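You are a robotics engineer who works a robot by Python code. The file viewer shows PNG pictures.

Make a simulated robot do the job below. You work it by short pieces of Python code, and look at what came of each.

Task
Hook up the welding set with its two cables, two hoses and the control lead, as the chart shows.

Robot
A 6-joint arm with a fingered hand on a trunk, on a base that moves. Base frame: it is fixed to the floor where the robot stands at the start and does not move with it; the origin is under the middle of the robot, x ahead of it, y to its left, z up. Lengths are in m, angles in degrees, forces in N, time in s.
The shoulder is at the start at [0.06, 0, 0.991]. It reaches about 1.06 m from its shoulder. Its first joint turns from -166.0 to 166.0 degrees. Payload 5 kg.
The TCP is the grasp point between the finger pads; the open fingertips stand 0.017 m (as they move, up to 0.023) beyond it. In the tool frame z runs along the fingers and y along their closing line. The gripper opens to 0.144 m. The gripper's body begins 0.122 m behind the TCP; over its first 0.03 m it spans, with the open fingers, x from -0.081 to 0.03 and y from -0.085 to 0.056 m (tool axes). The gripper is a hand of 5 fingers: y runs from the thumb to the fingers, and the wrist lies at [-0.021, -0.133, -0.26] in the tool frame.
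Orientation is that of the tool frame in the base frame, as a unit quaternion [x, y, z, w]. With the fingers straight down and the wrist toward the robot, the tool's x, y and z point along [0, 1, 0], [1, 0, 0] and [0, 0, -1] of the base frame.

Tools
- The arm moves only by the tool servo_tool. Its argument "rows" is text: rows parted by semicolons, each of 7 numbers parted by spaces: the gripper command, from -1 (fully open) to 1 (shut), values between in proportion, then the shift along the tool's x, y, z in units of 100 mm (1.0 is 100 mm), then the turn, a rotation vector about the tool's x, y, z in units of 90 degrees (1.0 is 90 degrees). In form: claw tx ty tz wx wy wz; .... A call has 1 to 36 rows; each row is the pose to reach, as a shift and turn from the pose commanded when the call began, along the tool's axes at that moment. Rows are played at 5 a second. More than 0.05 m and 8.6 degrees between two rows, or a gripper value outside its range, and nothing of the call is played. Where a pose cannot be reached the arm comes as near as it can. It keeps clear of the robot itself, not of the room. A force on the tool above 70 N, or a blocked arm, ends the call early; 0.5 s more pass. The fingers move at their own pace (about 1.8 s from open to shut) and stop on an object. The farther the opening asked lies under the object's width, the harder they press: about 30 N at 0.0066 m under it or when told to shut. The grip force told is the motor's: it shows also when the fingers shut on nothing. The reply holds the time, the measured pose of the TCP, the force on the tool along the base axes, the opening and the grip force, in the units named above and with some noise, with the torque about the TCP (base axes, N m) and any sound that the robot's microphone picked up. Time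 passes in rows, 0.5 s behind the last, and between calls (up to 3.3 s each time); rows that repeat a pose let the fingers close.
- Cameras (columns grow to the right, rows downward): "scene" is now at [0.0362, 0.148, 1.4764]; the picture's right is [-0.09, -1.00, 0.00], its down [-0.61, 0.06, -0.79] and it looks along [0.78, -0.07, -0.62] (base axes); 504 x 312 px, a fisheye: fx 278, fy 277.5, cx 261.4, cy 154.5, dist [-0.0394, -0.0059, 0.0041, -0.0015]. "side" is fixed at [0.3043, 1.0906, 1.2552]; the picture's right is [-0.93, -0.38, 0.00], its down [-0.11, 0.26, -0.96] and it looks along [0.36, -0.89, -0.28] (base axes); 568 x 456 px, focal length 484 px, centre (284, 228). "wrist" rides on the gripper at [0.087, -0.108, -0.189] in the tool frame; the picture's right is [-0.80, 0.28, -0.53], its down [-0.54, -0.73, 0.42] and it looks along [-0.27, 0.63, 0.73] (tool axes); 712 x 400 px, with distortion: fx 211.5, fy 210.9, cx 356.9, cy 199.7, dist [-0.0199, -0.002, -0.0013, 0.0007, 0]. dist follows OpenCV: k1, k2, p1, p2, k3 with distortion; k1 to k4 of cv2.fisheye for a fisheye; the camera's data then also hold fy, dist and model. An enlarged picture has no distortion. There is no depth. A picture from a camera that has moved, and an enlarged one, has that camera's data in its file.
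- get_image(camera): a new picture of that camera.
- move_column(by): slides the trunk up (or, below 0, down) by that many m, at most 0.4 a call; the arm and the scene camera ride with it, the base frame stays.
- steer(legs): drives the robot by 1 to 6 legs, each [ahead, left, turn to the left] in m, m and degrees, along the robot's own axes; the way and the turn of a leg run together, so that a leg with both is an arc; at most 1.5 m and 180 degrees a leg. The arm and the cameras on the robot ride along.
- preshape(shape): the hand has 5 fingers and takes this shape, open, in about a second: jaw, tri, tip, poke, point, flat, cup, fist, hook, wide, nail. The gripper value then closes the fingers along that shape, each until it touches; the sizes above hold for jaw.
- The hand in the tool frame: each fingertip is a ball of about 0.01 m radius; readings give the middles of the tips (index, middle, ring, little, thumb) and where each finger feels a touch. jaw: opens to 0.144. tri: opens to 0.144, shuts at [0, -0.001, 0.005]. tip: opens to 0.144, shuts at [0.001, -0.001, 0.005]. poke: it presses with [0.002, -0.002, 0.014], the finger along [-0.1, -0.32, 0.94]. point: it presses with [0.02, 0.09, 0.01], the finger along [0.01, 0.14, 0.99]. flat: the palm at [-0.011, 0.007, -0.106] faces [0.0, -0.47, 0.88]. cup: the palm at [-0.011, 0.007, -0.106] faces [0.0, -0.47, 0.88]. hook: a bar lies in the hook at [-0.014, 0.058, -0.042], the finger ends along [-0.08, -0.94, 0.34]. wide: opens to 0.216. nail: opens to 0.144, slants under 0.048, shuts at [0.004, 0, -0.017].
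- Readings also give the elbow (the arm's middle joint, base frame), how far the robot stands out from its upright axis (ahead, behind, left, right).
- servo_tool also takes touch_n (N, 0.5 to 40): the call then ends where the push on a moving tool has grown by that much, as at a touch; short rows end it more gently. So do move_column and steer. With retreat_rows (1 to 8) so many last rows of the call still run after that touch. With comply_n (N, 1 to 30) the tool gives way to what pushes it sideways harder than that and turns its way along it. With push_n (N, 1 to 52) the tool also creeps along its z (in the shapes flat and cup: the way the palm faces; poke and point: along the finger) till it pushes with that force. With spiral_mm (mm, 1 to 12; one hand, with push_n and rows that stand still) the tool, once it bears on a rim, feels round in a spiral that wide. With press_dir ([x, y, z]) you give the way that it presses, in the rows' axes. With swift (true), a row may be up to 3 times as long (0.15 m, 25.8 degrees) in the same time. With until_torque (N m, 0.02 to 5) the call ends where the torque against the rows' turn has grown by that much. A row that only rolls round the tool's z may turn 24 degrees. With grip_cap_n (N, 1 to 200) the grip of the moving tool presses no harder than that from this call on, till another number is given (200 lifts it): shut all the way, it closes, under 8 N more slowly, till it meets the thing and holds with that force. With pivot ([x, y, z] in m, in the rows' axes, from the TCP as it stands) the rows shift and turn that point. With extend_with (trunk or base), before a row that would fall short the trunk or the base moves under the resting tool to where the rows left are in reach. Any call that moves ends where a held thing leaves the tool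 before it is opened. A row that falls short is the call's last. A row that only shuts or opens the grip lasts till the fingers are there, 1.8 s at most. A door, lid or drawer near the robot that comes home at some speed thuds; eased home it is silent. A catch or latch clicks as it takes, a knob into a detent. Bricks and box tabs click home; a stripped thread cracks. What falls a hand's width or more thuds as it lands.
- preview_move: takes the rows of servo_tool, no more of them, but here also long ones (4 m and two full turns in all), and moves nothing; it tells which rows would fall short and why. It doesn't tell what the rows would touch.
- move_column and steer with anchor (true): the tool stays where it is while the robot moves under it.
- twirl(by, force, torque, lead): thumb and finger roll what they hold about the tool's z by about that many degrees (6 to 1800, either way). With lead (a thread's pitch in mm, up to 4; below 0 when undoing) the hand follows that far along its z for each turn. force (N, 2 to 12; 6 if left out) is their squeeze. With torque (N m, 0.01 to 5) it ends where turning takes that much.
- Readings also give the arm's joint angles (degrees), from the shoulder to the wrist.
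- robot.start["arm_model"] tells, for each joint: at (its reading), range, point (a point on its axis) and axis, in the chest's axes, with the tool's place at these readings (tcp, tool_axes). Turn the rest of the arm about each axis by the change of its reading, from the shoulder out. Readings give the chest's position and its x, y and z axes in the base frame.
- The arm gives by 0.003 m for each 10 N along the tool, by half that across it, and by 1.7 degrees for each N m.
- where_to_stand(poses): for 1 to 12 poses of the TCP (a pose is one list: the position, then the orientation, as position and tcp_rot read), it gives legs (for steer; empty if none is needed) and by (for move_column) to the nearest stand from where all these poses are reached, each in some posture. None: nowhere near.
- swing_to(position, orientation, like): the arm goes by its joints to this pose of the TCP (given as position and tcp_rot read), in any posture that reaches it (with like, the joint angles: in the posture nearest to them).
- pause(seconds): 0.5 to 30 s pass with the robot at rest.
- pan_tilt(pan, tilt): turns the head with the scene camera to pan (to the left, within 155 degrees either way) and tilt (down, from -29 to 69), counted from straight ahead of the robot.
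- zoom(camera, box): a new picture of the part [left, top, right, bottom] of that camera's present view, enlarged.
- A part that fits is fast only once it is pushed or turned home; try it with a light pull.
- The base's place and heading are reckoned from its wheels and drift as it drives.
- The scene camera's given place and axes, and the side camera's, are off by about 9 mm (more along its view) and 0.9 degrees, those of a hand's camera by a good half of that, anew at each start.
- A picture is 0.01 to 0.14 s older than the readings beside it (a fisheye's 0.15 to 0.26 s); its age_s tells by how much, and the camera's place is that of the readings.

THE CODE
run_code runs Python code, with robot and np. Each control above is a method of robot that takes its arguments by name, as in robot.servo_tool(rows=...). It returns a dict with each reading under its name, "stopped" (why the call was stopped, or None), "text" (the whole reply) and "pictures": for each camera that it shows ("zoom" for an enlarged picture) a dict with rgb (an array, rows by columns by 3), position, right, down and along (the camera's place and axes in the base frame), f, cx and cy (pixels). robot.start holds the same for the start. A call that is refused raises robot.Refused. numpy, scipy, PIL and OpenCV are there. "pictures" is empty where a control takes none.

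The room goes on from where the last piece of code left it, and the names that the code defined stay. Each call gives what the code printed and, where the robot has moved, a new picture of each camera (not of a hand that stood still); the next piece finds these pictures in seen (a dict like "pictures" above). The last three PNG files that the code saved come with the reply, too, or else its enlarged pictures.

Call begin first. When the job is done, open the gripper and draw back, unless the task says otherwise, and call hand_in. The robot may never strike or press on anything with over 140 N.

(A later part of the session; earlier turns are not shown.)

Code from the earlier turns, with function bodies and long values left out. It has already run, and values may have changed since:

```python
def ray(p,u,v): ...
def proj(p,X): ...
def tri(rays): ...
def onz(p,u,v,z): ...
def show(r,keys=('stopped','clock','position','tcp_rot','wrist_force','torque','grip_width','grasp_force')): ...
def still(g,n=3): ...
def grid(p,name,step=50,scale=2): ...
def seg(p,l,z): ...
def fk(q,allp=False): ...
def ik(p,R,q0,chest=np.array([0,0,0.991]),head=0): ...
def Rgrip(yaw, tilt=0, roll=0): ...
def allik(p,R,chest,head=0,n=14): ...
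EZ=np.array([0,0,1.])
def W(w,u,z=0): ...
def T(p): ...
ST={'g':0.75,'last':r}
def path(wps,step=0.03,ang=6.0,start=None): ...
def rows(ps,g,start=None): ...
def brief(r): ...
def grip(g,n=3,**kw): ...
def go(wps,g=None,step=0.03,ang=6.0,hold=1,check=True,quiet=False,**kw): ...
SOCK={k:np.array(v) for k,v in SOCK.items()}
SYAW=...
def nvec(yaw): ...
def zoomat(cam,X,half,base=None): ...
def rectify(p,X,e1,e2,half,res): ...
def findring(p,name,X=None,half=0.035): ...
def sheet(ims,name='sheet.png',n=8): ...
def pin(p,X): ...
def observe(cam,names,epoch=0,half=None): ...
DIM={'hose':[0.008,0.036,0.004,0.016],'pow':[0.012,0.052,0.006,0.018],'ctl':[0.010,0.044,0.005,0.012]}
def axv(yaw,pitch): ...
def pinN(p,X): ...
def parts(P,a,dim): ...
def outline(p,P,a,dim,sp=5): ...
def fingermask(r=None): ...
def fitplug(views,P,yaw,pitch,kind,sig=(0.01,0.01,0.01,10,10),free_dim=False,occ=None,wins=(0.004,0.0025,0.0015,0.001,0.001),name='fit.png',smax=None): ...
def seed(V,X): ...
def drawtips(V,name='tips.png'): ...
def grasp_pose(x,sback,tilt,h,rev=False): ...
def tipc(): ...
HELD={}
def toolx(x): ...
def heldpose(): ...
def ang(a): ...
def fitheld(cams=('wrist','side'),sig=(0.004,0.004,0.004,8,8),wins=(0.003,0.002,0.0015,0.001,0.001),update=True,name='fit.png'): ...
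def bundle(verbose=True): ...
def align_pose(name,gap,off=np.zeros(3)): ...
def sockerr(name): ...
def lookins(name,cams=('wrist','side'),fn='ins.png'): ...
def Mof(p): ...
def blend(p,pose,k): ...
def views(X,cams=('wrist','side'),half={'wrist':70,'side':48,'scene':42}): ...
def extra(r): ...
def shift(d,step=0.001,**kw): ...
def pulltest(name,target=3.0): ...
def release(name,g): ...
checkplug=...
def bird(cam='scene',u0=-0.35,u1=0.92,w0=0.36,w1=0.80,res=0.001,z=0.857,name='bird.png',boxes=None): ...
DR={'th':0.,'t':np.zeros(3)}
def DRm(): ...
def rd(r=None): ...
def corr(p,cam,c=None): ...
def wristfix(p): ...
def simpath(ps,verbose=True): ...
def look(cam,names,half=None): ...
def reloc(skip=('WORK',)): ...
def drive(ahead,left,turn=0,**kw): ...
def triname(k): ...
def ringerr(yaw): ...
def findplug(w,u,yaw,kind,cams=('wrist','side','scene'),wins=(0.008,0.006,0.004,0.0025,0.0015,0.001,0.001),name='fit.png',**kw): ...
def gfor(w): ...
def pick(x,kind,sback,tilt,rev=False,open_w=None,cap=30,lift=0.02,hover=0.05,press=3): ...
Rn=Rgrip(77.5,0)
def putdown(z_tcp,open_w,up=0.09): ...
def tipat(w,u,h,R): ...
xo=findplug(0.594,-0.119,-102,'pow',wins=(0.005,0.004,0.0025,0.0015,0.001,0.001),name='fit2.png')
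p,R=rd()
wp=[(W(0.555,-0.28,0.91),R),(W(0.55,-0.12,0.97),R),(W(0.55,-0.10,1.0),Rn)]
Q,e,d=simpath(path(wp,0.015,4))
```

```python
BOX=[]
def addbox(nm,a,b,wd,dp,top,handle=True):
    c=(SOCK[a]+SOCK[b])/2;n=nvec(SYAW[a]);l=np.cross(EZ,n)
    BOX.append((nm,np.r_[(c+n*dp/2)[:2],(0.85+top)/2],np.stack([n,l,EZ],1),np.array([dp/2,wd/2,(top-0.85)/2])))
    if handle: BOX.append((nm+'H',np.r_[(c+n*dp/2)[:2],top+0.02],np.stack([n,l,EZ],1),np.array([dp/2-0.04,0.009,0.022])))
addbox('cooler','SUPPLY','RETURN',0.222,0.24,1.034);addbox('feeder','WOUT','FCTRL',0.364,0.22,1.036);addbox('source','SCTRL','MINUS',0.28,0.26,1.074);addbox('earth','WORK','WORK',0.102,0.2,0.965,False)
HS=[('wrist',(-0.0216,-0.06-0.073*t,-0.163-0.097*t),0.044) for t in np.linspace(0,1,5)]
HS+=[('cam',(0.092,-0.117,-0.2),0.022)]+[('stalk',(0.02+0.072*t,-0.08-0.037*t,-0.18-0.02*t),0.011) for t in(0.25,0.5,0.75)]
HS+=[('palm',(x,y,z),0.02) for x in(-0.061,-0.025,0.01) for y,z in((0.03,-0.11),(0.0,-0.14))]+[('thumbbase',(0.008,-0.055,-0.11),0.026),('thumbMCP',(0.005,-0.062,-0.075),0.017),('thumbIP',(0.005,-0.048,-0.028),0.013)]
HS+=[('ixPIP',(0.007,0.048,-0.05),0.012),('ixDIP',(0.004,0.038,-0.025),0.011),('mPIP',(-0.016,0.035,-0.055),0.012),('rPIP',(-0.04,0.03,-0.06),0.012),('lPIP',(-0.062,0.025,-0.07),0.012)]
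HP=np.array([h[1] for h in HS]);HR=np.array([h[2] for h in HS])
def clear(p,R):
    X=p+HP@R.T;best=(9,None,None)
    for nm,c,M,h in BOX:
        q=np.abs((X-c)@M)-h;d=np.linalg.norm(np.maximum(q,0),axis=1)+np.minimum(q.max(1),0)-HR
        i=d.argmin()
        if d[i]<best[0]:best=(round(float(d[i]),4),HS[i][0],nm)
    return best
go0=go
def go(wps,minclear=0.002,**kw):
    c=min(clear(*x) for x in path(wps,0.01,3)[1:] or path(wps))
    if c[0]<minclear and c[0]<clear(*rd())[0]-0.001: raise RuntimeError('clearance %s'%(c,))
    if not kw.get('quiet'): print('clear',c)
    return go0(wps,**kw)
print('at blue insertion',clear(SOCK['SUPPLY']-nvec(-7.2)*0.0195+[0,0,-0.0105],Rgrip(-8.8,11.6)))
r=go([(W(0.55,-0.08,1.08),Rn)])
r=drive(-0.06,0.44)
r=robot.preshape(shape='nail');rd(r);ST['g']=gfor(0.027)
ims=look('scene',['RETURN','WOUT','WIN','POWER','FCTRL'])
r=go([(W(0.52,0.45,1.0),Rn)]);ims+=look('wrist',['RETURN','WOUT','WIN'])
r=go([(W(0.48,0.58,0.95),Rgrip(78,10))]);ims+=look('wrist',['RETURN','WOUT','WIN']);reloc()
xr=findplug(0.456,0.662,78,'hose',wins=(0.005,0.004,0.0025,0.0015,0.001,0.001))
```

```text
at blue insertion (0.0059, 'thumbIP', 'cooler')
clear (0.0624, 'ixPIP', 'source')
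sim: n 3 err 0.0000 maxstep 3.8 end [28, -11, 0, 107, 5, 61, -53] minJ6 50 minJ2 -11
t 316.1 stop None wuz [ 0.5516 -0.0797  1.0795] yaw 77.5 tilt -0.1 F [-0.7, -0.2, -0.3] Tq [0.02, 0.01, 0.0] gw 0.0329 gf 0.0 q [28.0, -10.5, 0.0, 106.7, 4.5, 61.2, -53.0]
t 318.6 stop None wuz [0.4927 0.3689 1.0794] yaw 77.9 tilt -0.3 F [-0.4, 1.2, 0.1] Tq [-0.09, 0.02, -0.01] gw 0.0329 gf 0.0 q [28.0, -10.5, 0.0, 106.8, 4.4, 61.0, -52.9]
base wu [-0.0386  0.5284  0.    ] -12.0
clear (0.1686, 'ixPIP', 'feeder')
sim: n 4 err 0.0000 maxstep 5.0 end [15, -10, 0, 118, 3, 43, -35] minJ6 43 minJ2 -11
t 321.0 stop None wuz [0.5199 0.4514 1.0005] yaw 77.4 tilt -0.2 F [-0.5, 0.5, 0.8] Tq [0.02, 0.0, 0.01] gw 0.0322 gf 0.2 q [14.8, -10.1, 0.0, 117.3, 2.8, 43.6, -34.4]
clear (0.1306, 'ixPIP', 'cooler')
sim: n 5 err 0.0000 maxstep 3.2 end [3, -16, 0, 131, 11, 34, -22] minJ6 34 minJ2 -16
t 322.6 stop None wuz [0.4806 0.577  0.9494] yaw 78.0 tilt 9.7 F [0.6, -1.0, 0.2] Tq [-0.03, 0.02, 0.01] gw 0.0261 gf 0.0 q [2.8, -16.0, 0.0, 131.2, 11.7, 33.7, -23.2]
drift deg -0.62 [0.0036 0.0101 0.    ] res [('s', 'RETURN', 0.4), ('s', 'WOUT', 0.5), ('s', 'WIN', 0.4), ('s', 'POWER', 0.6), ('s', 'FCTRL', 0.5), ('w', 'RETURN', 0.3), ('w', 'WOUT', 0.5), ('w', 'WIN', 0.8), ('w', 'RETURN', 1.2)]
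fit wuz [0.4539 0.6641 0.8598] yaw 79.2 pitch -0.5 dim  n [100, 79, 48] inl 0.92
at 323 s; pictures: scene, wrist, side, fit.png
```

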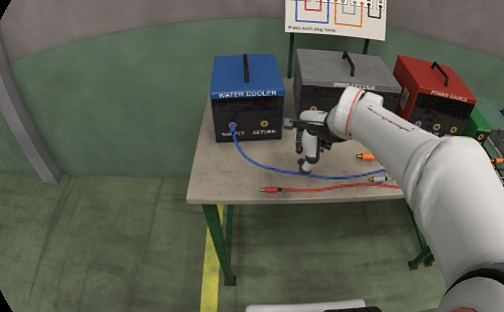

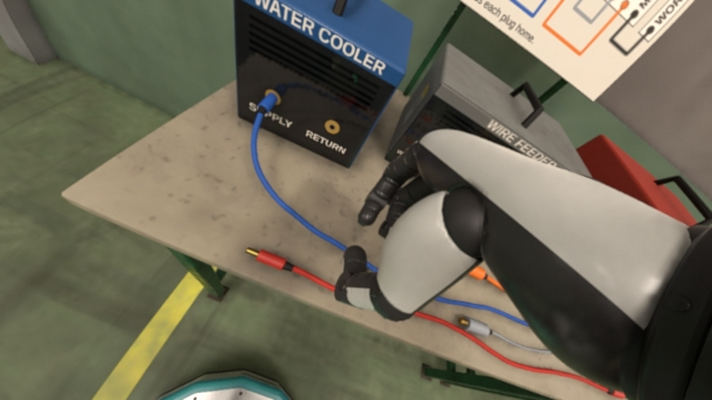

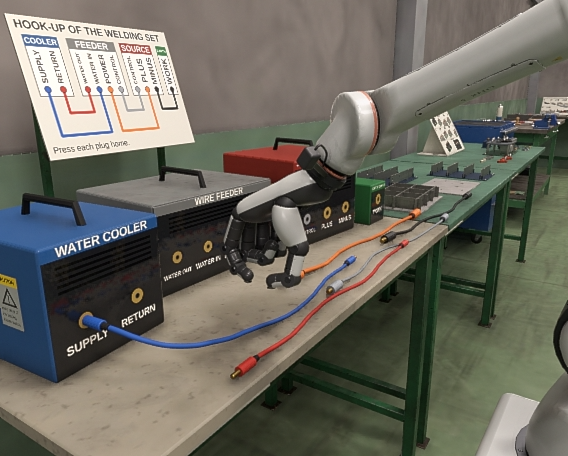

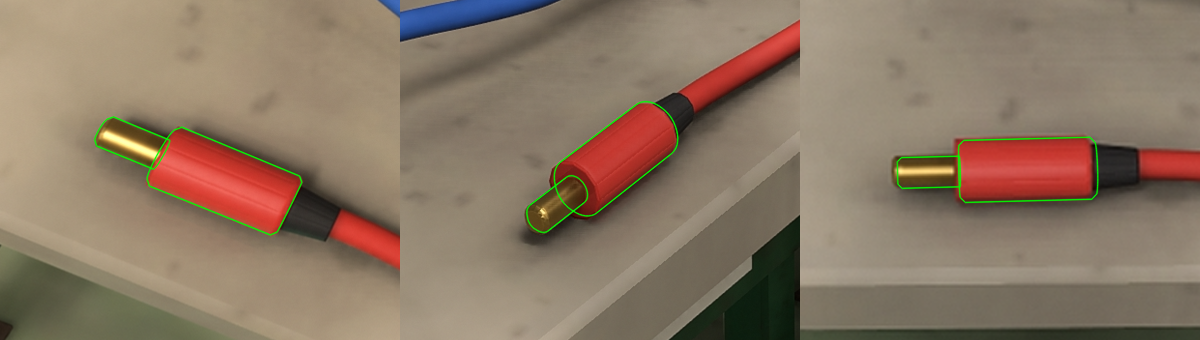

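```python
r=pick(xr,'hose',0.021,12,open_w=0.026,cap=20)
HELD['P']=HELD['P']+[0,0,0.002]
x=fitheld(wins=(0.004,0.003,0.002,0.0015,0.001))
```

```text
t 328.9 stop None wuz [0.4553 0.6435 0.8434] yaw 79.2 tilt 11.7 F [-0.36, -0.12, 1.14] Tq [-0.02, -0.01, -0.02] gw 0.0263 gf 0.1 q [-7.4, -9.5, 0.0, 142.7, 32.0, 12.1, -26.1]
  | touch: [[-0.0037, 0.0161, -0.0069], -, -, -, [-0.0022, -0.0157, -0.0072]]
t 330.9 stop None wuz [0.456  0.6433 0.8434] yaw 79.2 tilt 11.7 F [-0.06, -0.07, 2.77] Tq [0.0, 0.01, -0.02] gw 0.011 gf 4.7 q [-7.5, -9.5, 0.0, 142.7, 32.1, 12.1, -26.2]
  | touch: [[0.0043, 0.0072, -0.0136], -, -, -, [0.002, -0.0088, -0.0143]]
t 333.0 stop None wuz [0.4546 0.6434 0.8471] yaw 79.2 tilt 11.7 F [-0.11, -0.51, -0.31] Tq [0.04, -0.01, -0.01] gw 0.0084 gf 9.0 q [-7.5, -10.0, 0.0, 142.6, 30.2, 12.6, -24.4]
  | touch: [[0.0045, 0.0062, -0.0143], -, -, -, [0.0029, -0.0083, -0.0159]]
clear (0.1504, 'ixPIP', 'cooler')
t 334.2 stop None wuz [0.4559 0.6432 0.8668] yaw 79.2 tilt 11.7 F [-1.0, 0.4, 0.1] Tq [0.01, 0.02, 0.01] gw 0.0082 gf 8.4 q [-7.4, -12.3, 0.0, 141.4, 21.6, 16.2, -17.6]
  | touch: [[0.0041, 0.006, -0.0131], -, -, -, [0.0037, -0.0092, -0.0161]]
fit wuz [0.4519 0.6649 0.882 ] yaw 81.3 pitch 1.3 dim  n [83, 43] inl 0.98
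 in tool [ 24.4538  -3.293  -10.4885] [ 0.9829 -0.037   0.1805] change mm [ 0.6473 -1.8582 -0.7217] deg 2.8
at 334 s; pictures: scene, wrist, side, fit.png
```

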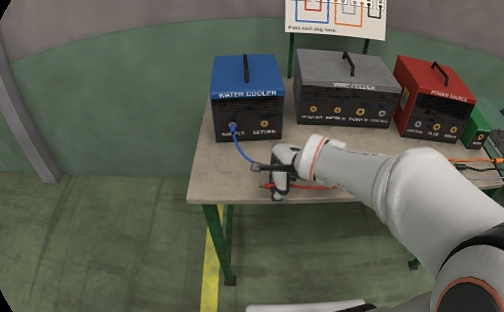

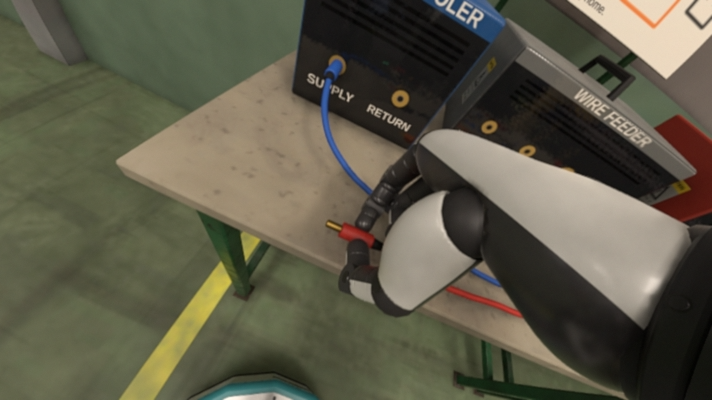

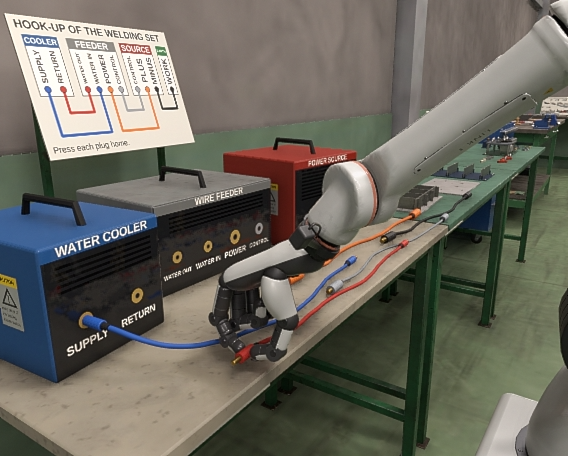

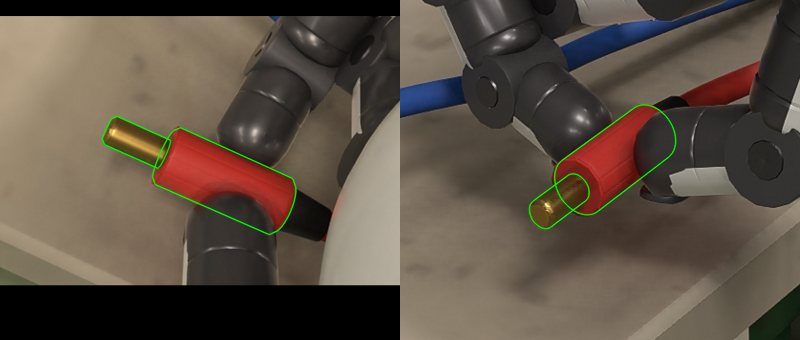

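```python
r=grip(1,8,grip_cap_n=30);extra(r)
x=fitheld()
```

```text
t 335.8 stop None wuz [0.4559 0.6435 0.8664] yaw 79.3 tilt 11.8 F [0.07, 0.05, -0.39] Tq [0.01, 0.0, 0.0] gw 0.0072 gf 13.1 q [-7.4, -12.2, 0.0, 141.4, 21.7, 16.2, -17.7]
  | touch: [[0.0044, 0.0069, -0.0138], -, -, -, [0.0027, -0.0096, -0.0161]]
fit wuz [0.4513 0.665  0.8817] yaw 82.7 pitch 1.5 dim  n [81, 42] inl 0.99
 in tool [ 24.3057  -3.8819 -10.4702] [ 0.9822 -0.0596  0.1783] change mm [-0.1481 -0.5889  0.0183] deg 1.3
at 336 s; pictures: scene, wrist, side, fit.png
```

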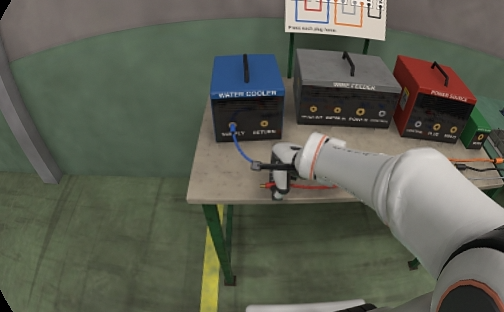

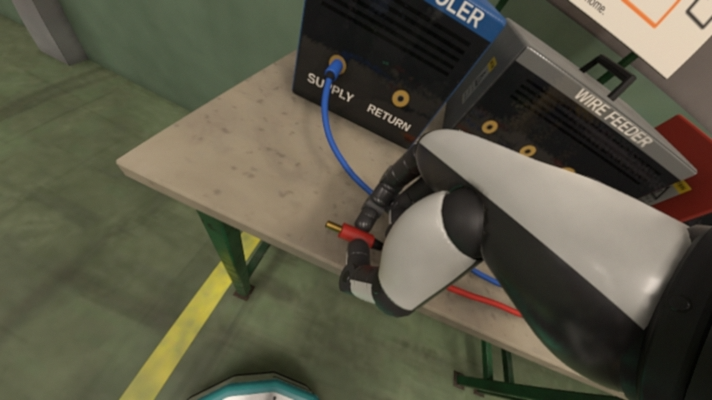

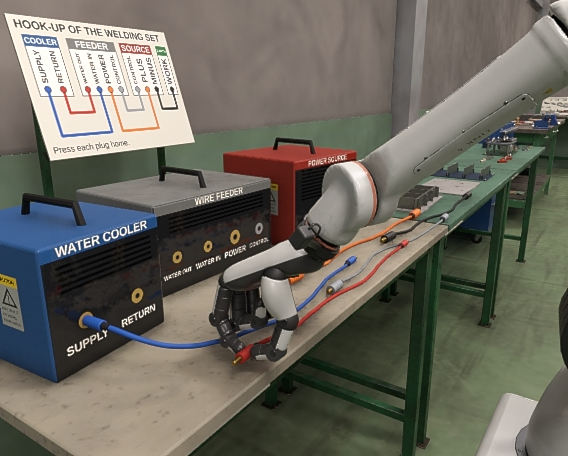

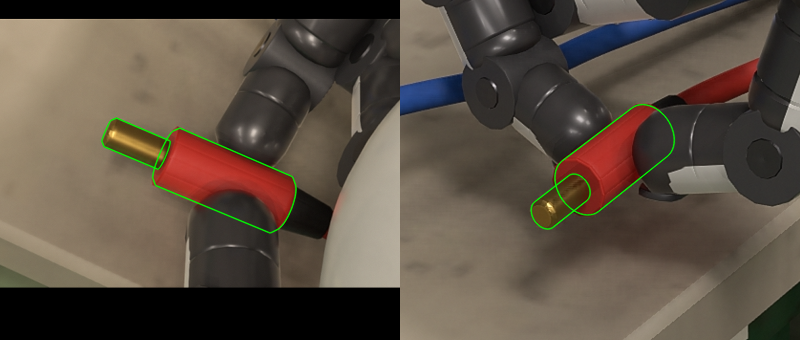

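```python
r=grip(1,5,grip_cap_n=200)
r=grip(0.98,3);r=grip(1,5);extra(r)
```

```text
t 336.9 stop None wuz [0.4559 0.6435 0.8664] yaw 79.3 tilt 11.8 F [-0.19, -0.4, -0.33] Tq [0.04, -0.01, 0.03] gw 0.0072 gf 13.7 q [-7.4, -12.2, 0.0, 141.4, 21.7, 16.2, -17.7]
t 337.7 stop None wuz [0.4559 0.6435 0.8664] yaw 79.3 tilt 11.8 F [-0.01, 0.35, -0.52] Tq [0.02, -0.03, 0.0] gw 0.0072 gf 13.6 q [-7.4, -12.2, 0.0, 141.4, 21.7, 16.2, -17.7]
t 338.9 stop None wuz [0.4558 0.6434 0.8664] yaw 79.3 tilt 11.8 F [-0.15, 0.03, -0.62] Tq [0.01, 0.01, 0.0] gw 0.0073 gf 13.6 q [-7.4, -12.2, 0.0, 141.4, 21.7, 16.2, -17.7]
  | touch: [[0.0038, 0.0059, -0.0137], -, -, -, [0.0032, -0.0093, -0.0158]]
at 339 s; pictures: scene, wrist, side
```

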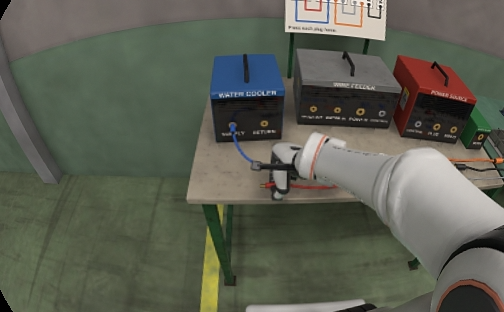

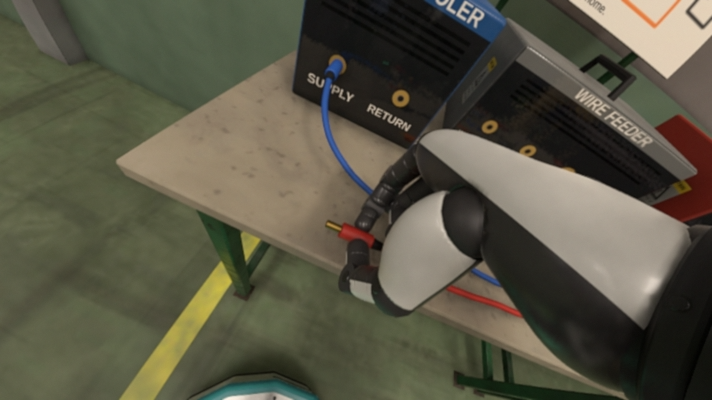

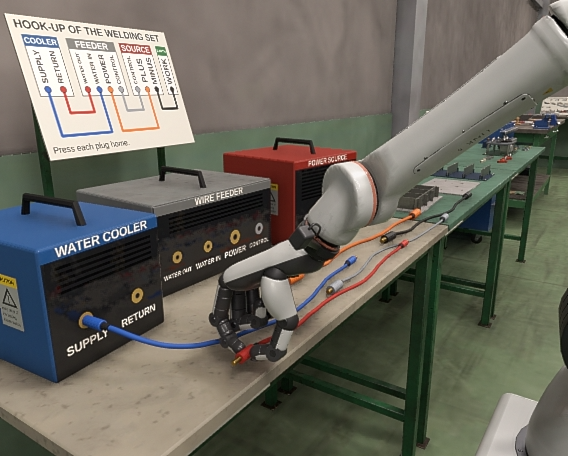

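```python
p,R=rd()
r=go([(W(0.46,0.66,0.955),R),(W(0.53,0.70,0.965),R)],step=0.012)
x=fitheld(name='fit2.png')
r=go([(W(0.55,0.69,0.965),Rgrip(40,12)),(W(0.57,0.665,0.945),Rgrip(-9,11))],step=0.012,ang=4)
ims=look('wrist',['RETURN']);reloc()
p,R=align_pose('RETURN',0.035);r=go([(p,R)],step=0.01,hold=2)
x=fitheld(sig=(0.002,0.002,0.002,4,4))
```

```text
clear (0.0701, 'ixPIP', 'cooler')
sim: n 15 err 0.0000 maxstep 4.7 end [-14, -6, 0, 121, -4, 32, 6] minJ6 16 minJ2 -19
t 342.7 stop None wuz [0.5296 0.7002 0.9643] yaw 79.2 tilt 11.6 F [0.5, -0.5, -0.3] Tq [0.0, 0.01, -0.03] gw 0.0073 gf 12.9 q [-14.4, -6.4, 0.0, 120.4, -4.7, 32.0, 5.7]
fit wuz [0.5259 0.7224 0.9797] yaw 80.5 pitch 2.9 dim  n [85, 42] inl 0.98
 in tool [ 24.9268  -3.0707 -10.598 ] [ 0.9884 -0.022   0.1504] change mm [ 0.621   0.8111 -0.1278] deg 2.7
clear (0.0653, 'ixPIP', 'cooler')
sim: n 23 err 0.0000 maxstep 10.3 end [-30, 18, 0, 94, -67, 96, 102] minJ6 32 minJ2 -6
t 349.1 stop None wuz [0.5706 0.6656 0.9454] yaw -8.9 tilt 10.6 F [0.0, 0.9, 0.3] Tq [-0.01, -0.04, 0.04] gw 0.0072 gf 14.0 q [-29.6, 18.0, 0.0, 94.0, -66.9, 95.6, 101.4]
drift deg -0.54 [0.004  0.0088 0.    ] res [('s', 'RETURN', 0.5), ('s', 'WOUT', 0.6), ('s', 'WIN', 0.5), ('s', 'POWER', 0.5), ('s', 'FCTRL', 0.4), ('w', 'RETURN', 0.2), ('w', 'WOUT', 0.4), ('w', 'WIN', 0.7), ('w', 'RETURN', 1.4), ('w', 'RETURN', 0.4)]
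clear (0.055, 'thumbbase', 'cooler')
sim: n 5 err 0.0000 maxstep 1.2 end [-27, 23, 0, 91, -66, 93, 101] minJ6 93 minJ2 18
t 350.7 stop None wuz [0.5904 0.6572 0.9113] yaw -8.7 tilt 9.1 F [0.17, -0.31, -0.96] Tq [0.02, -0.01, 0.02] gw 0.0072 gf 13.4 q [-27.6, 22.7, 0.0, 92.1, -65.7, 92.5, 101.8]
fit wuz [0.6126 0.6624 0.9246] yaw -4.8 pitch -0.4 dim  n [82, 7] inl 0.94
 in tool [24.3033 -3.7183 -9.6076] [ 0.9842 -0.0684  0.1633] change mm [-0.6234 -0.6476  0.9903] deg 2.8
at 351 s; pictures: scene, wrist, side, fit2.png, fit.png
```

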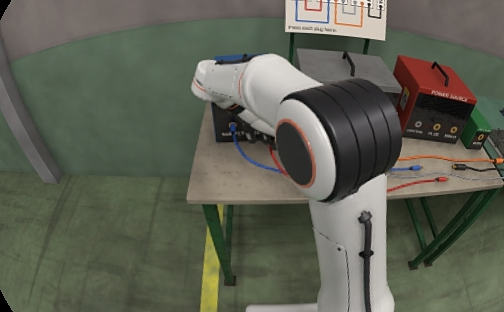

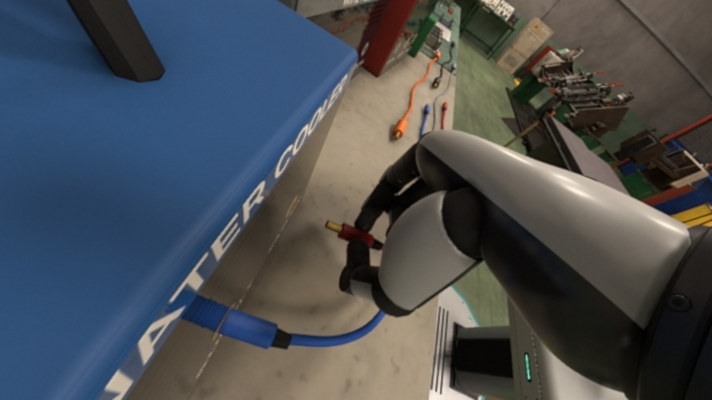

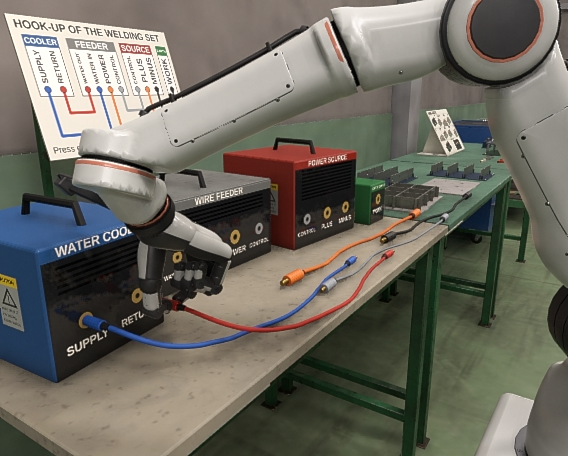

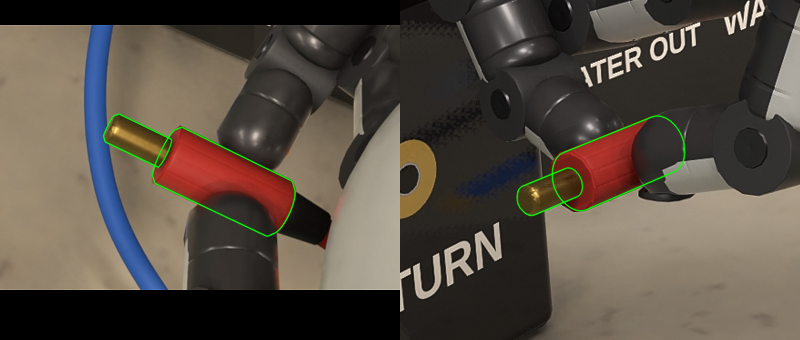

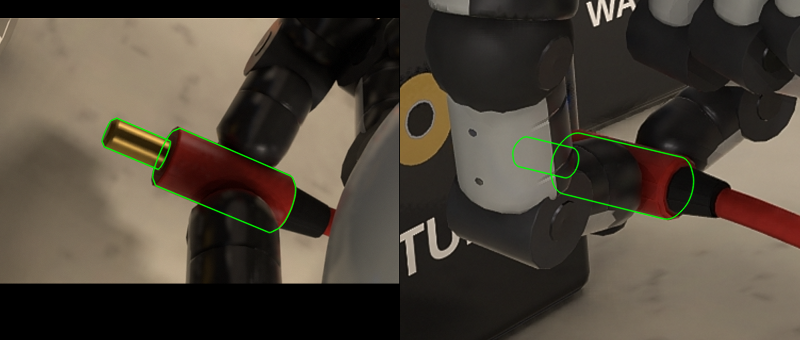

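```python
def feed(name,off=np.zeros(3),push=9,spiral=3):
    for gap in (0.010,0.004):
        p,R=align_pose(name,gap,off);r=go([(p,R)],step=0.006,hold=2,touch_n=4,quiet=True)
    e=sockerr(name);print('before',e,'clear',clear(*rd()))
    p,R=align_pose(name,0.002,off);p2,_=align_pose(name,-0.008,off)
    r=go([(p,R),(p2,R)],step=0.001,hold=2,touch_n=4,quiet=True);e=sockerr(name);print('fed',e,r['wrist_force'])
    if e[0]<4:
        r=robot.servo_tool(rows=still(1,4),push_n=push,spiral_mm=spiral,press_dir=[float(v) for v in HELD['a']]);brief(r);extra(r);e=sockerr(name);print('spiral',e)
    return e
e=feed('RETURN',off=np.array([0,0,-0.0005]))
V=lookins('RETURN')
```

```text
before [-3.4415 -0.493  -0.8872] clear (0.0224, 'thumbbase', 'cooler')
t 357.1 stop stopped in row 14: the force on the tool changed by as much as was asked; the commanded pose now lies on the row's line, as far along as the tool got wuz [0.6319 0.6621 0.9103] yaw -11.3 tilt 9.6 F [-1.1, 0.9, -0.4] Tq [-0.03, -0.05, 0.03] gw 0.0073 gf 29.5 q [-26.4, 29.6, 0.0, 82.0, -66.8, 96.4, 99.7]
fed [ 6.2028 -0.1028 -1.1522] [-1.1, 0.9, -0.4]
tip vs socket (in,left,up) mm [ 6.2028 -0.1028 -1.1522]
at 357 s; pictures: scene, wrist, side, ins.png
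```

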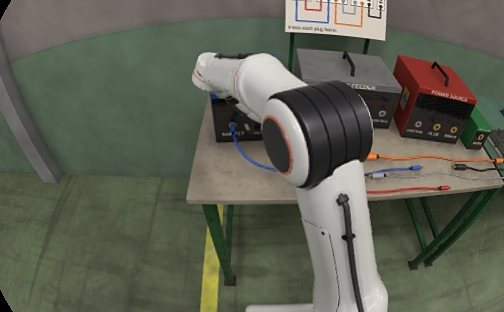

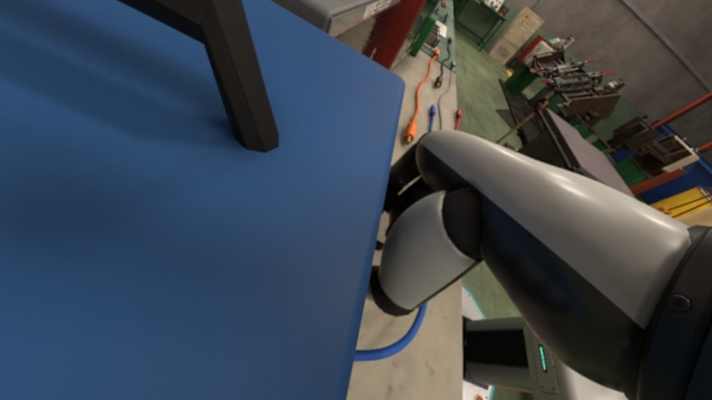

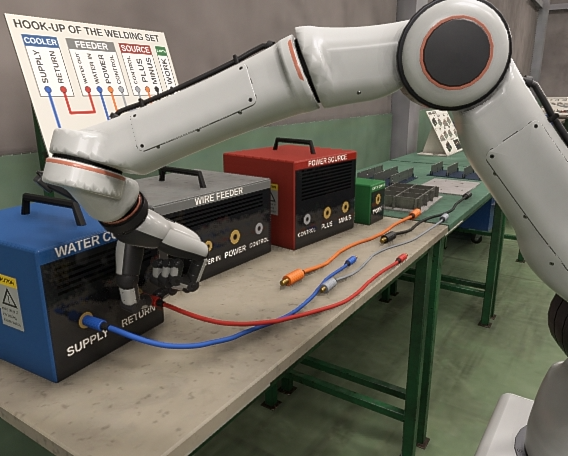

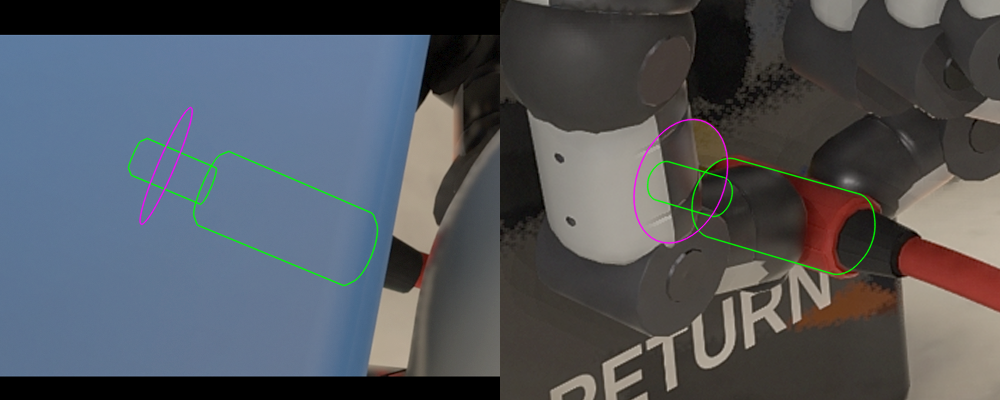

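```python
def home(name,fmax=32,stepmm=3,dmax=None):
    n=nvec(SYAW[name]);Lp=DIM[HELD['kind']][3]*1000;dmax=dmax or Lp+6;lat=np.zeros(3)
    for i in range(16):
        r=shift(n*stepmm/1000+lat,step=0.0006,hold=3,quiet=True)
        F=np.array(r['mean force']);f=F@n;Fl=F-f*n;e=sockerr(name);hd=r.get('heard')
        lat=np.clip(Fl*0.0001,-0.0004,0.0004) if np.linalg.norm(Fl)>2 else np.zeros(3)
        print('  f %.1f lat %s depth %.1f tq %s gf %s %s'%(f,np.round(Fl,1),e[0],r['torque'],r['grasp_force'],hd or ''))
        if hd or 'heard' in r['text']: return True
        if -f>fmax or e[0]>dmax or r['stopped']: return False
    return False
ok=home('RETURN');print(ok)
V=lookins('RETURN',cams=('side',))
```

```text
f -6.0 lat [ 0.   0.  -0.2] depth 6.6 tq [-0.03, -0.15, 0.07] gf 29.9 
  f -4.9 lat [-0.  -0.3 -0.2] depth 10.3 tq [-0.01, -0.11, 0.02] gf 29.9 
  f -8.5 lat [-0.  -0.3  0.6] depth 11.0 tq [-0.01, -0.16, 0.01] gf 30.0 
  f -13.8 lat [-0.  -0.4  1.4] depth 12.8 tq [-0.02, -0.21, 0.05] gf 30.0 
  f -17.0 lat [-0.1 -0.8  0.8] depth 14.1 tq [-0.04, -0.27, -0.07] gf 30.3 
Traceback (most recent call last):
  File "code65", line 12, in <module>
    ok=home('RETURN');print(ok)
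  File "code65", line 5, in home
    r=shift(n*stepmm/1000+lat,step=0.0006,hold=3,quiet=True)
  File "code33", line 3, in shift
    p,R=rd();return go([(p+np.array(d),R)],step=step,check=False,**kw)
                    ~~^^^^^^^^^^^^^^^^^^^^^^^^^^^^^^^^^^^^^^^^^^^^^^^^
  File "code59", line 23, in go
    if c[0]<minclear and c[0]<clear(*rd())[0]-0.001: raise RuntimeError('clearance %s'%(c,))
                                                     ^^^^^^^^^^^^^^^^^^^^^^^^^^^^^^^^^^^^^^^
RuntimeError: clearance (0.0014, 'thumbbase', 'cooler')
at 366 s; pictures: scene, wrist, side
```

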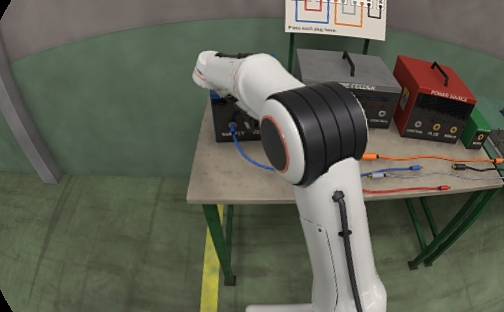

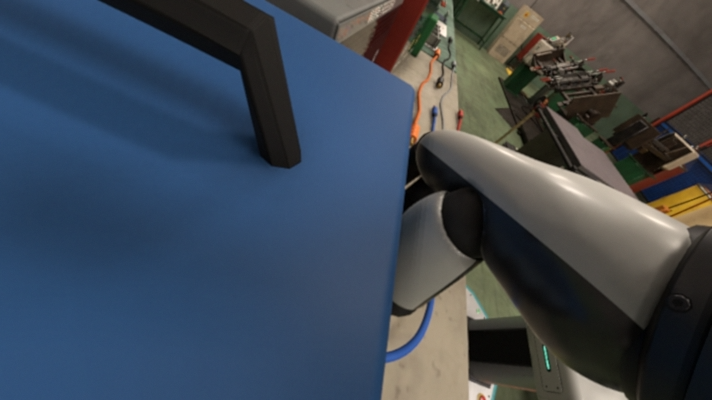

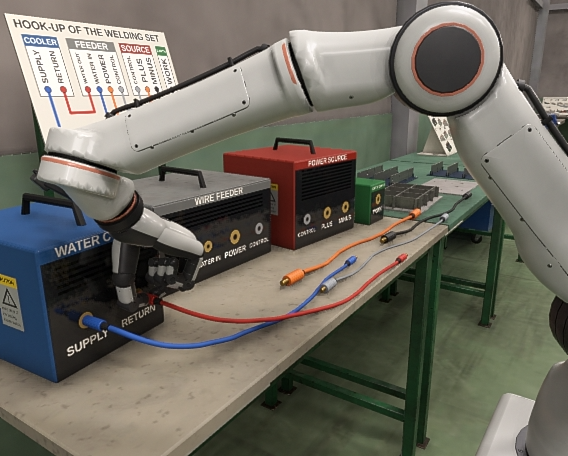

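```python
def home(name,fmax=32,stepmm=2.5,dmax=None):
    n=nvec(SYAW[name]);Lp=DIM[HELD['kind']][3]*1000;dmax=dmax or Lp+6;lat=np.zeros(3)
    for i in range(16):
        r=shift(n*stepmm/1000+lat,step=0.0006,hold=3,quiet=True,minclear=-0.01)
        F=np.array(r['mean force']);f=F@n;Fl=F-f*n;e=sockerr(name);hd=r.get('heard')
        lat=np.clip(Fl*0.0001,-0.0004,0.0004) if np.linalg.norm(Fl)>2 else np.zeros(3)
        print('  f %.1f lat %s depth %.1f tq %s gf %s %s'%(f,np.round(Fl,1),e[0],r['torque'],r['grasp_force'],hd or ''))
        if hd or 'heard' in r['text']: return True
        if -f>fmax or e[0]>dmax or r['stopped'] or np.linalg.norm(r['torque'])>0.7: return False
    return False
ok=home('RETURN');print(ok)
if ok:
    f=pulltest('RETURN')
    if f>2:
        r=release('RETURN',0.58)
        r=go([(W(0.56,0.60,1.03),Rgrip(25,12))])
        V=checkplug('RETURN','hose')
```

```text
f -16.1 lat [-0.3 -2.5  1.1] depth 17.2 tq [0.02, -0.19, -0.09] gf 29.9 
  f -19.6 lat [-0.  -0.1  1.8] depth 20.4 tq [0.01, -0.31, -0.08] gf 30.0 snap
True
  axial -10.5 depth 18.9 
  axial -2.4 depth 17.3 
  axial 2.4 depth 17.2 
  axial 3.3 depth 17.2 
t 376.8 stop None wuz [0.6418 0.6631 0.9102] yaw -11.4 tilt 9.6 F [0.76, -0.05, 0.57] Tq [0.0, 0.03, 0.03] gw 0.0307 gf 0.0 q [-26.0, 31.3, 0.0, 79.4, -67.1, 97.2, 98.5]
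clear (0.0103, 'thumbbase', 'cooler')
sim: n 8 err 0.0000 maxstep 0.9 end [-27, 25, 0, 81, -69, 104, 93] minJ6 97 minJ2 25
t 378.9 stop None wuz [0.612  0.6607 0.9711] yaw -11.4 tilt 9.6 F [1.1, 1.0, -1.0] Tq [0.05, -0.02, -0.01] gw 0.0307 gf 0.0 q [-27.0, 24.2, 0.0, 81.4, -69.3, 103.3, 93.4]
clear (0.0487, 'thumbIP', 'cooler')
sim: n 7 err 0.0000 maxstep 5.4 end [-19, -4, 0, 109, -56, 67, 73] minJ6 67 minJ2 -4
t 381.1 stop None wuz [0.5595 0.5981 1.0307] yaw 25.0 tilt 12.0 F [0.2, 0.5, -0.3] Tq [0.03, -0.01, 0.0] gw 0.0307 gf 0.1 q [-18.5, -4.3, 0.0, 109.0, -56.2, 67.2, 72.4]
fit wuz [0.6648 0.6666 0.9248] yaw -6.3 pitch 0.4 dim  n [75, 71] inl 0.86
RETURN body face vs panel mm 1.3
at 381 s; pictures: scene, wrist, side, fit.png
```

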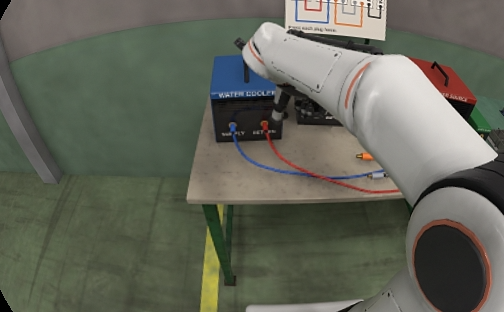

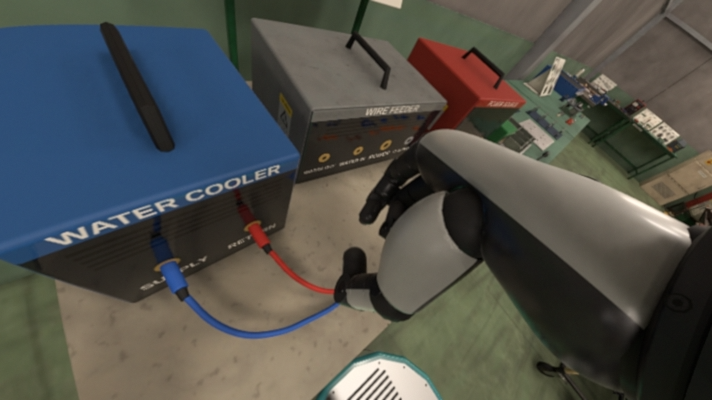

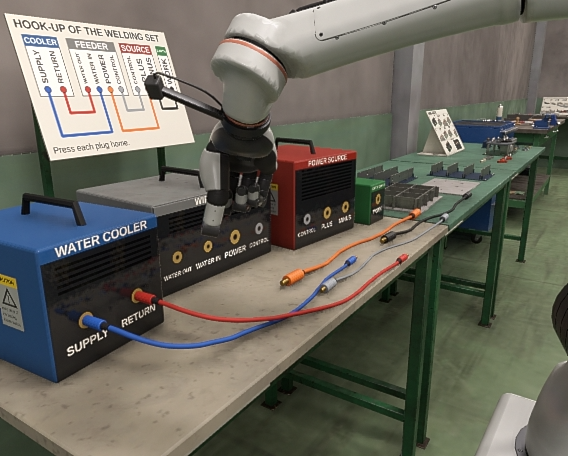

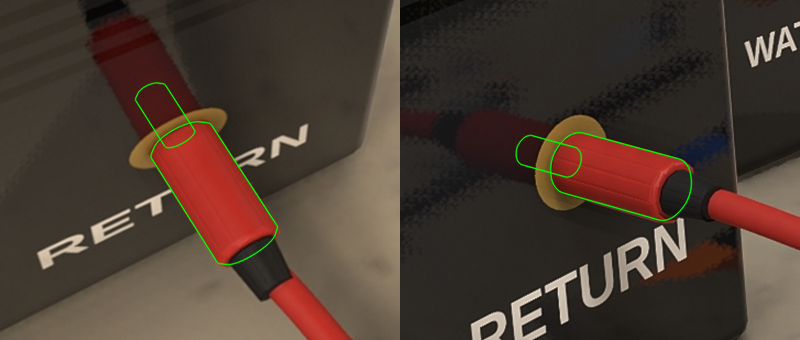

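```python
b=bird('side',u0=-0.2,u1=0.9,z=0.856)
ch=DRm()@np.array(ST['last']['chest position'])+DR['t'];print(T(ch))
for cz in (0.99,1.12):
  for bu in (0.528,0.4):
    c=W(T(ch)[0],bu,cz)
    for nm,P,R in (('rdR',W(0.46,0.07,0.845),Rgrip(-102,12)),('blR',W(0.54,0.16,0.845),Rgrip(-102,14)),('WOUT',W(0.73,0.5,0.912),Rgrip(-16,11)),('WIN',W(0.728,0.413,0.912),Rgrip(-16,11))):
        print(cz,bu,nm,[np.round(q).astype(int).tolist() for q in allik(P,R,c,-12.5,n=8) if q[5]>0],clear(P,R))
```

```text
[-0.0388  0.5263  0.9911]
0.99 0.528 rdR [[34, 48, 0, 62, -69, 119, 113]] (0.0611, 'wrist', 'source')
0.99 0.528 blR [[23, 53, 0, 54, -73, 130, 115]] (0.0136, 'cam', 'source')
0.99 0.528 WOUT [[-10, 39, 0, 68, -67, 91, 90]] (0.0048, 'thumbbase', 'feeder')
0.99 0.528 WIN [[-2, 37, 0, 71, -65, 84, 88]] (0.0042, 'thumbbase', 'feeder')
0.99 0.4 rdR [[24, 37, 0, 81, -62, 115, 127]] (0.0611, 'wrist', 'source')
0.99 0.4 blR [[13, 45, 0, 68, -65, 127, 128]] (0.0136, 'cam', 'source')
0.99 0.4 WOUT [[-20, 46, 0, 56, -71, 105, 90]] (0.0048, 'thumbbase', 'feeder')
0.99 0.4 WIN [[-13, 40, 0, 66, -68, 95, 91]] (0.0042, 'thumbbase', 'feeder')
1.12 0.528 rdR [[34, 57, 0, 65, -61, 104, 127]] (0.0611, 'wrist', 'source')
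1.12 0.528 blR [] (0.0136, 'cam', 'source')
1.12 0.528 WOUT [[-10, 46, 0, 74, -65, 78, 105]] (0.0048, 'thumbbase', 'feeder')
1.12 0.528 WIN [[-2, 44, 0, 77, -65, 71, 103]] (0.0042, 'thumbbase', 'feeder')
1.12 0.4 rdR [] (0.0611, 'wrist', 'source')
1.12 0.4 blR [[13, 54, 0, 70, -55, 110, 142]] (0.0136, 'cam', 'source')
1.12 0.4 WOUT [[-20, 52, 0, 64, -66, 90, 105]] (0.0048, 'thumbbase', 'feeder')
1.12 0.4 WIN [[-13, 47, 0, 72, -65, 81, 106]] (0.0042, 'thumbbase', 'feeder')
at 381 s; pictures: bird.png
```

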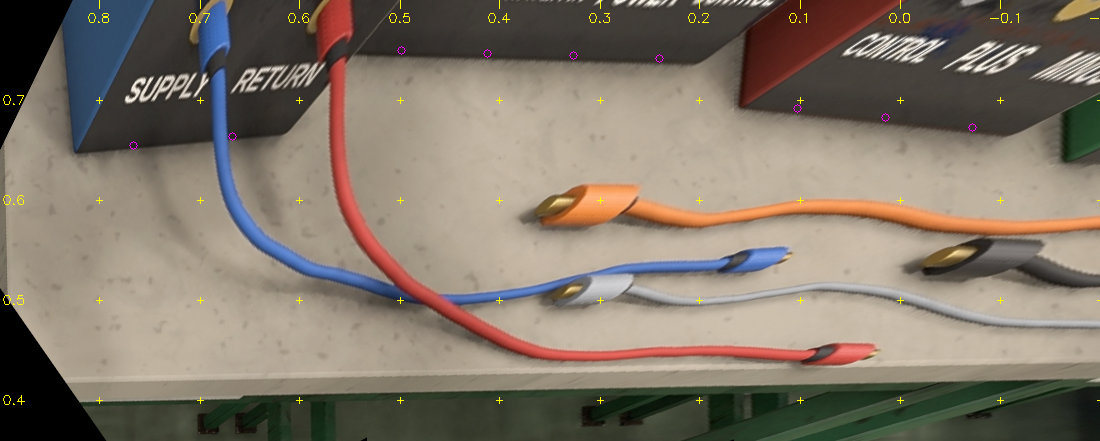

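```python
r=go([(W(0.54,0.40,1.03),Rgrip(-15,12)),(W(0.49,0.20,1.0),Rgrip(-60,12)),(W(0.46,0.10,0.93),Rgrip(-102,12))],g=gfor(0.026))
ims=look('wrist',['WOUT','WIN','POWER','FCTRL']);reloc()
xr=findplug(0.447,0.043,-101,'hose',wins=(0.006,0.004,0.0025,0.0015,0.001,0.001))
b=bird('side',u0=-0.05,u1=0.15,w0=0.40,w1=0.50,res=0.00025,z=0.85)
```

```text
clear (0.1009, 'ixDIP', 'cooler')
sim: n 22 err 0.0000 maxstep 4.9 end [31, 41, 0, 62, -76, 131, 104] minJ6 67 minJ2 -4
t 386.6 stop None wuz [0.4604 0.1014 0.928 ] yaw -102.0 tilt 11.8 F [-0.6, -0.5, -1.3] Tq [0.01, -0.01, 0.02] gw 0.0254 gf 0.1 q [31.3, 40.8, 0.0, 62.2, -75.6, 130.7, 104.3]
drift deg -0.54 [0.004  0.0087 0.    ] res [('s', 'RETURN', 0.5), ('s', 'WOUT', 0.6), ('s', 'WIN', 0.4), ('s', 'POWER', 0.5), ('s', 'FCTRL', 0.4), ('w', 'RETURN', 0.2), ('w', 'WOUT', 0.4), ('w', 'WIN', 0.7), ('w', 'RETURN', 1.4), ('w', 'RETURN', 0.4)]
fit wuz [0.4466 0.0425 0.8547] yaw -95.4 pitch -8.0 dim  n [61, 32, 0] inl 0.65
at 387 s; pictures: scene, wrist, side, fit.png, bird.png
```

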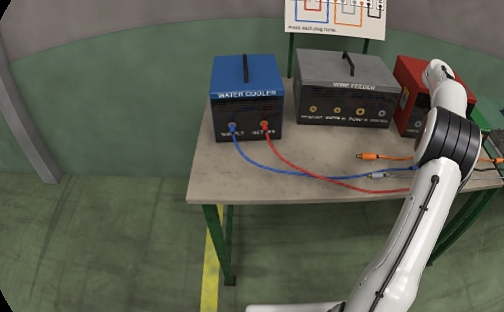

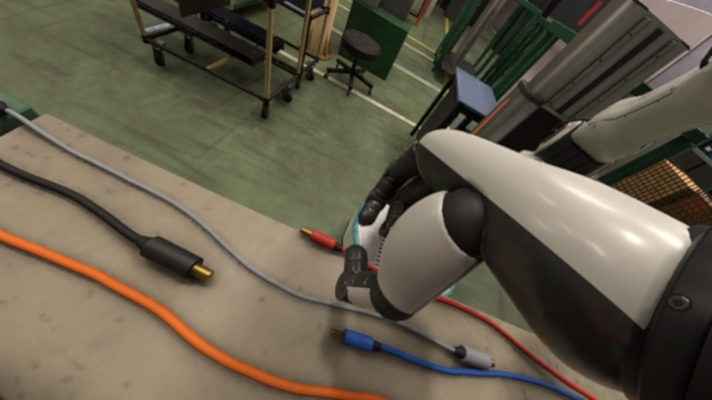

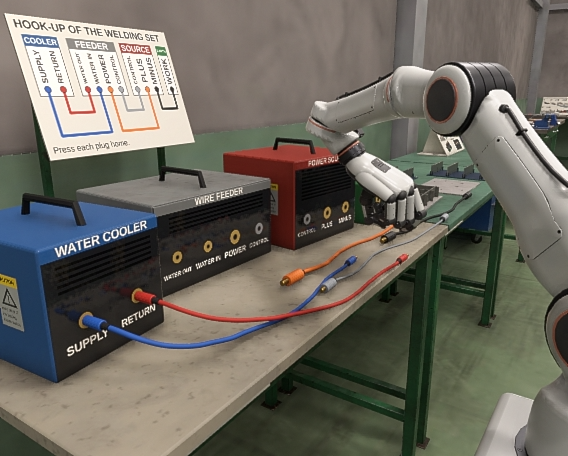

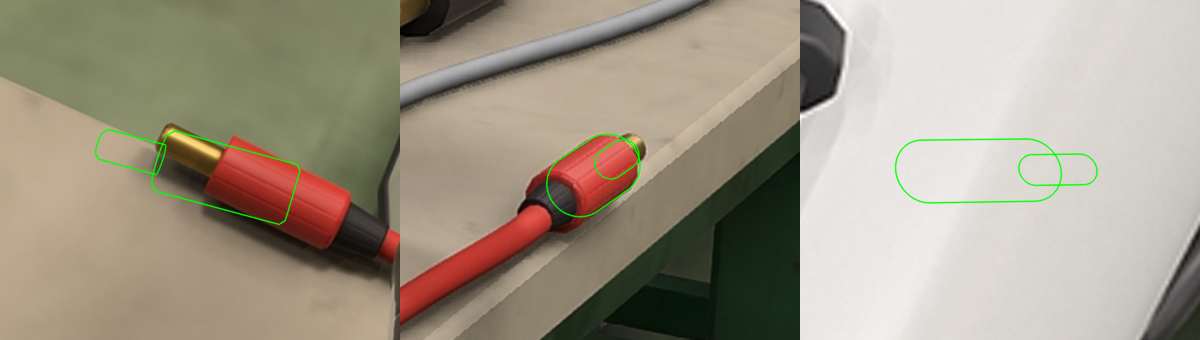

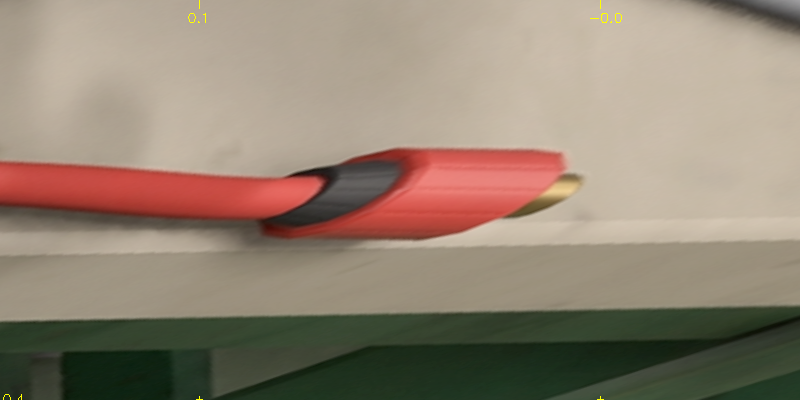

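```python
xr=findplug(0.444,0.056,-101,'hose',cams=('wrist','side'),wins=(0.003,0.002,0.0015,0.001,0.001))
assert abs(xr[4])<3 and abs(xr[3]+101)<5
x2=xr.copy();x2[:3]+=W(0.002,0)
g=gfor(0.030)
p,R=grasp_pose(x2,0.021,12,0.035);r=go([(p+[0,0,0.02],R),(p,R)],g=g,step=0.012,hold=3)
xr2=findplug(*T(xr[:3])[:2],xr[3],'hose',cams=('wrist','side'),wins=(0.003,0.002,0.0015,0.001),name='fit2.png',occ=fingermask())
p,R=grasp_pose(x2,0.021,12,0.015);r=go([(p,R)],step=0.004,hold=2,touch_n=4);extra(r)
drawtips(views(xr[:3],('wrist','side')))
```

```text
fit wuz [0.4427 0.0555 0.8587] yaw -103.5 pitch 0.3 dim  n [91, 41] inl 0.97
clear (0.0801, 'wrist', 'source')
sim: n 7 err 0.0000 maxstep 1.6 end [34, 44, 0, 66, -69, 120, 113] minJ6 120 minJ2 41
t 388.6 stop None wuz [0.4455 0.0754 0.8676] yaw -103.5 tilt 11.9 F [0.04, -0.07, -0.19] Tq [-0.02, -0.01, 0.03] gw 0.028 gf 0.0 q [33.9, 43.7, 0.0, 65.9, -68.9, 119.9, 113.2]
fit wuz [0.4429 0.0549 0.8585] yaw -103.3 pitch 0.1 dim  n [85, 36] inl 0.95
clear (0.0746, 'wrist', 'source')
sim: n 5 err 0.0000 maxstep 0.6 end [34, 45, 0, 67, -67, 117, 116] minJ6 117 minJ2 44
t 390.2 stop None wuz [0.4451 0.0776 0.8483] yaw -103.3 tilt 11.9 F [0.02, 0.07, -0.05] Tq [-0.01, 0.0, 0.01] gw 0.028 gf 0.0 q [33.7, 45.0, 0.0, 66.7, -67.9, 118.0, 115.4]
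at 390 s; pictures: scene, wrist, side, fit.png, fit2.png, tips.png
```

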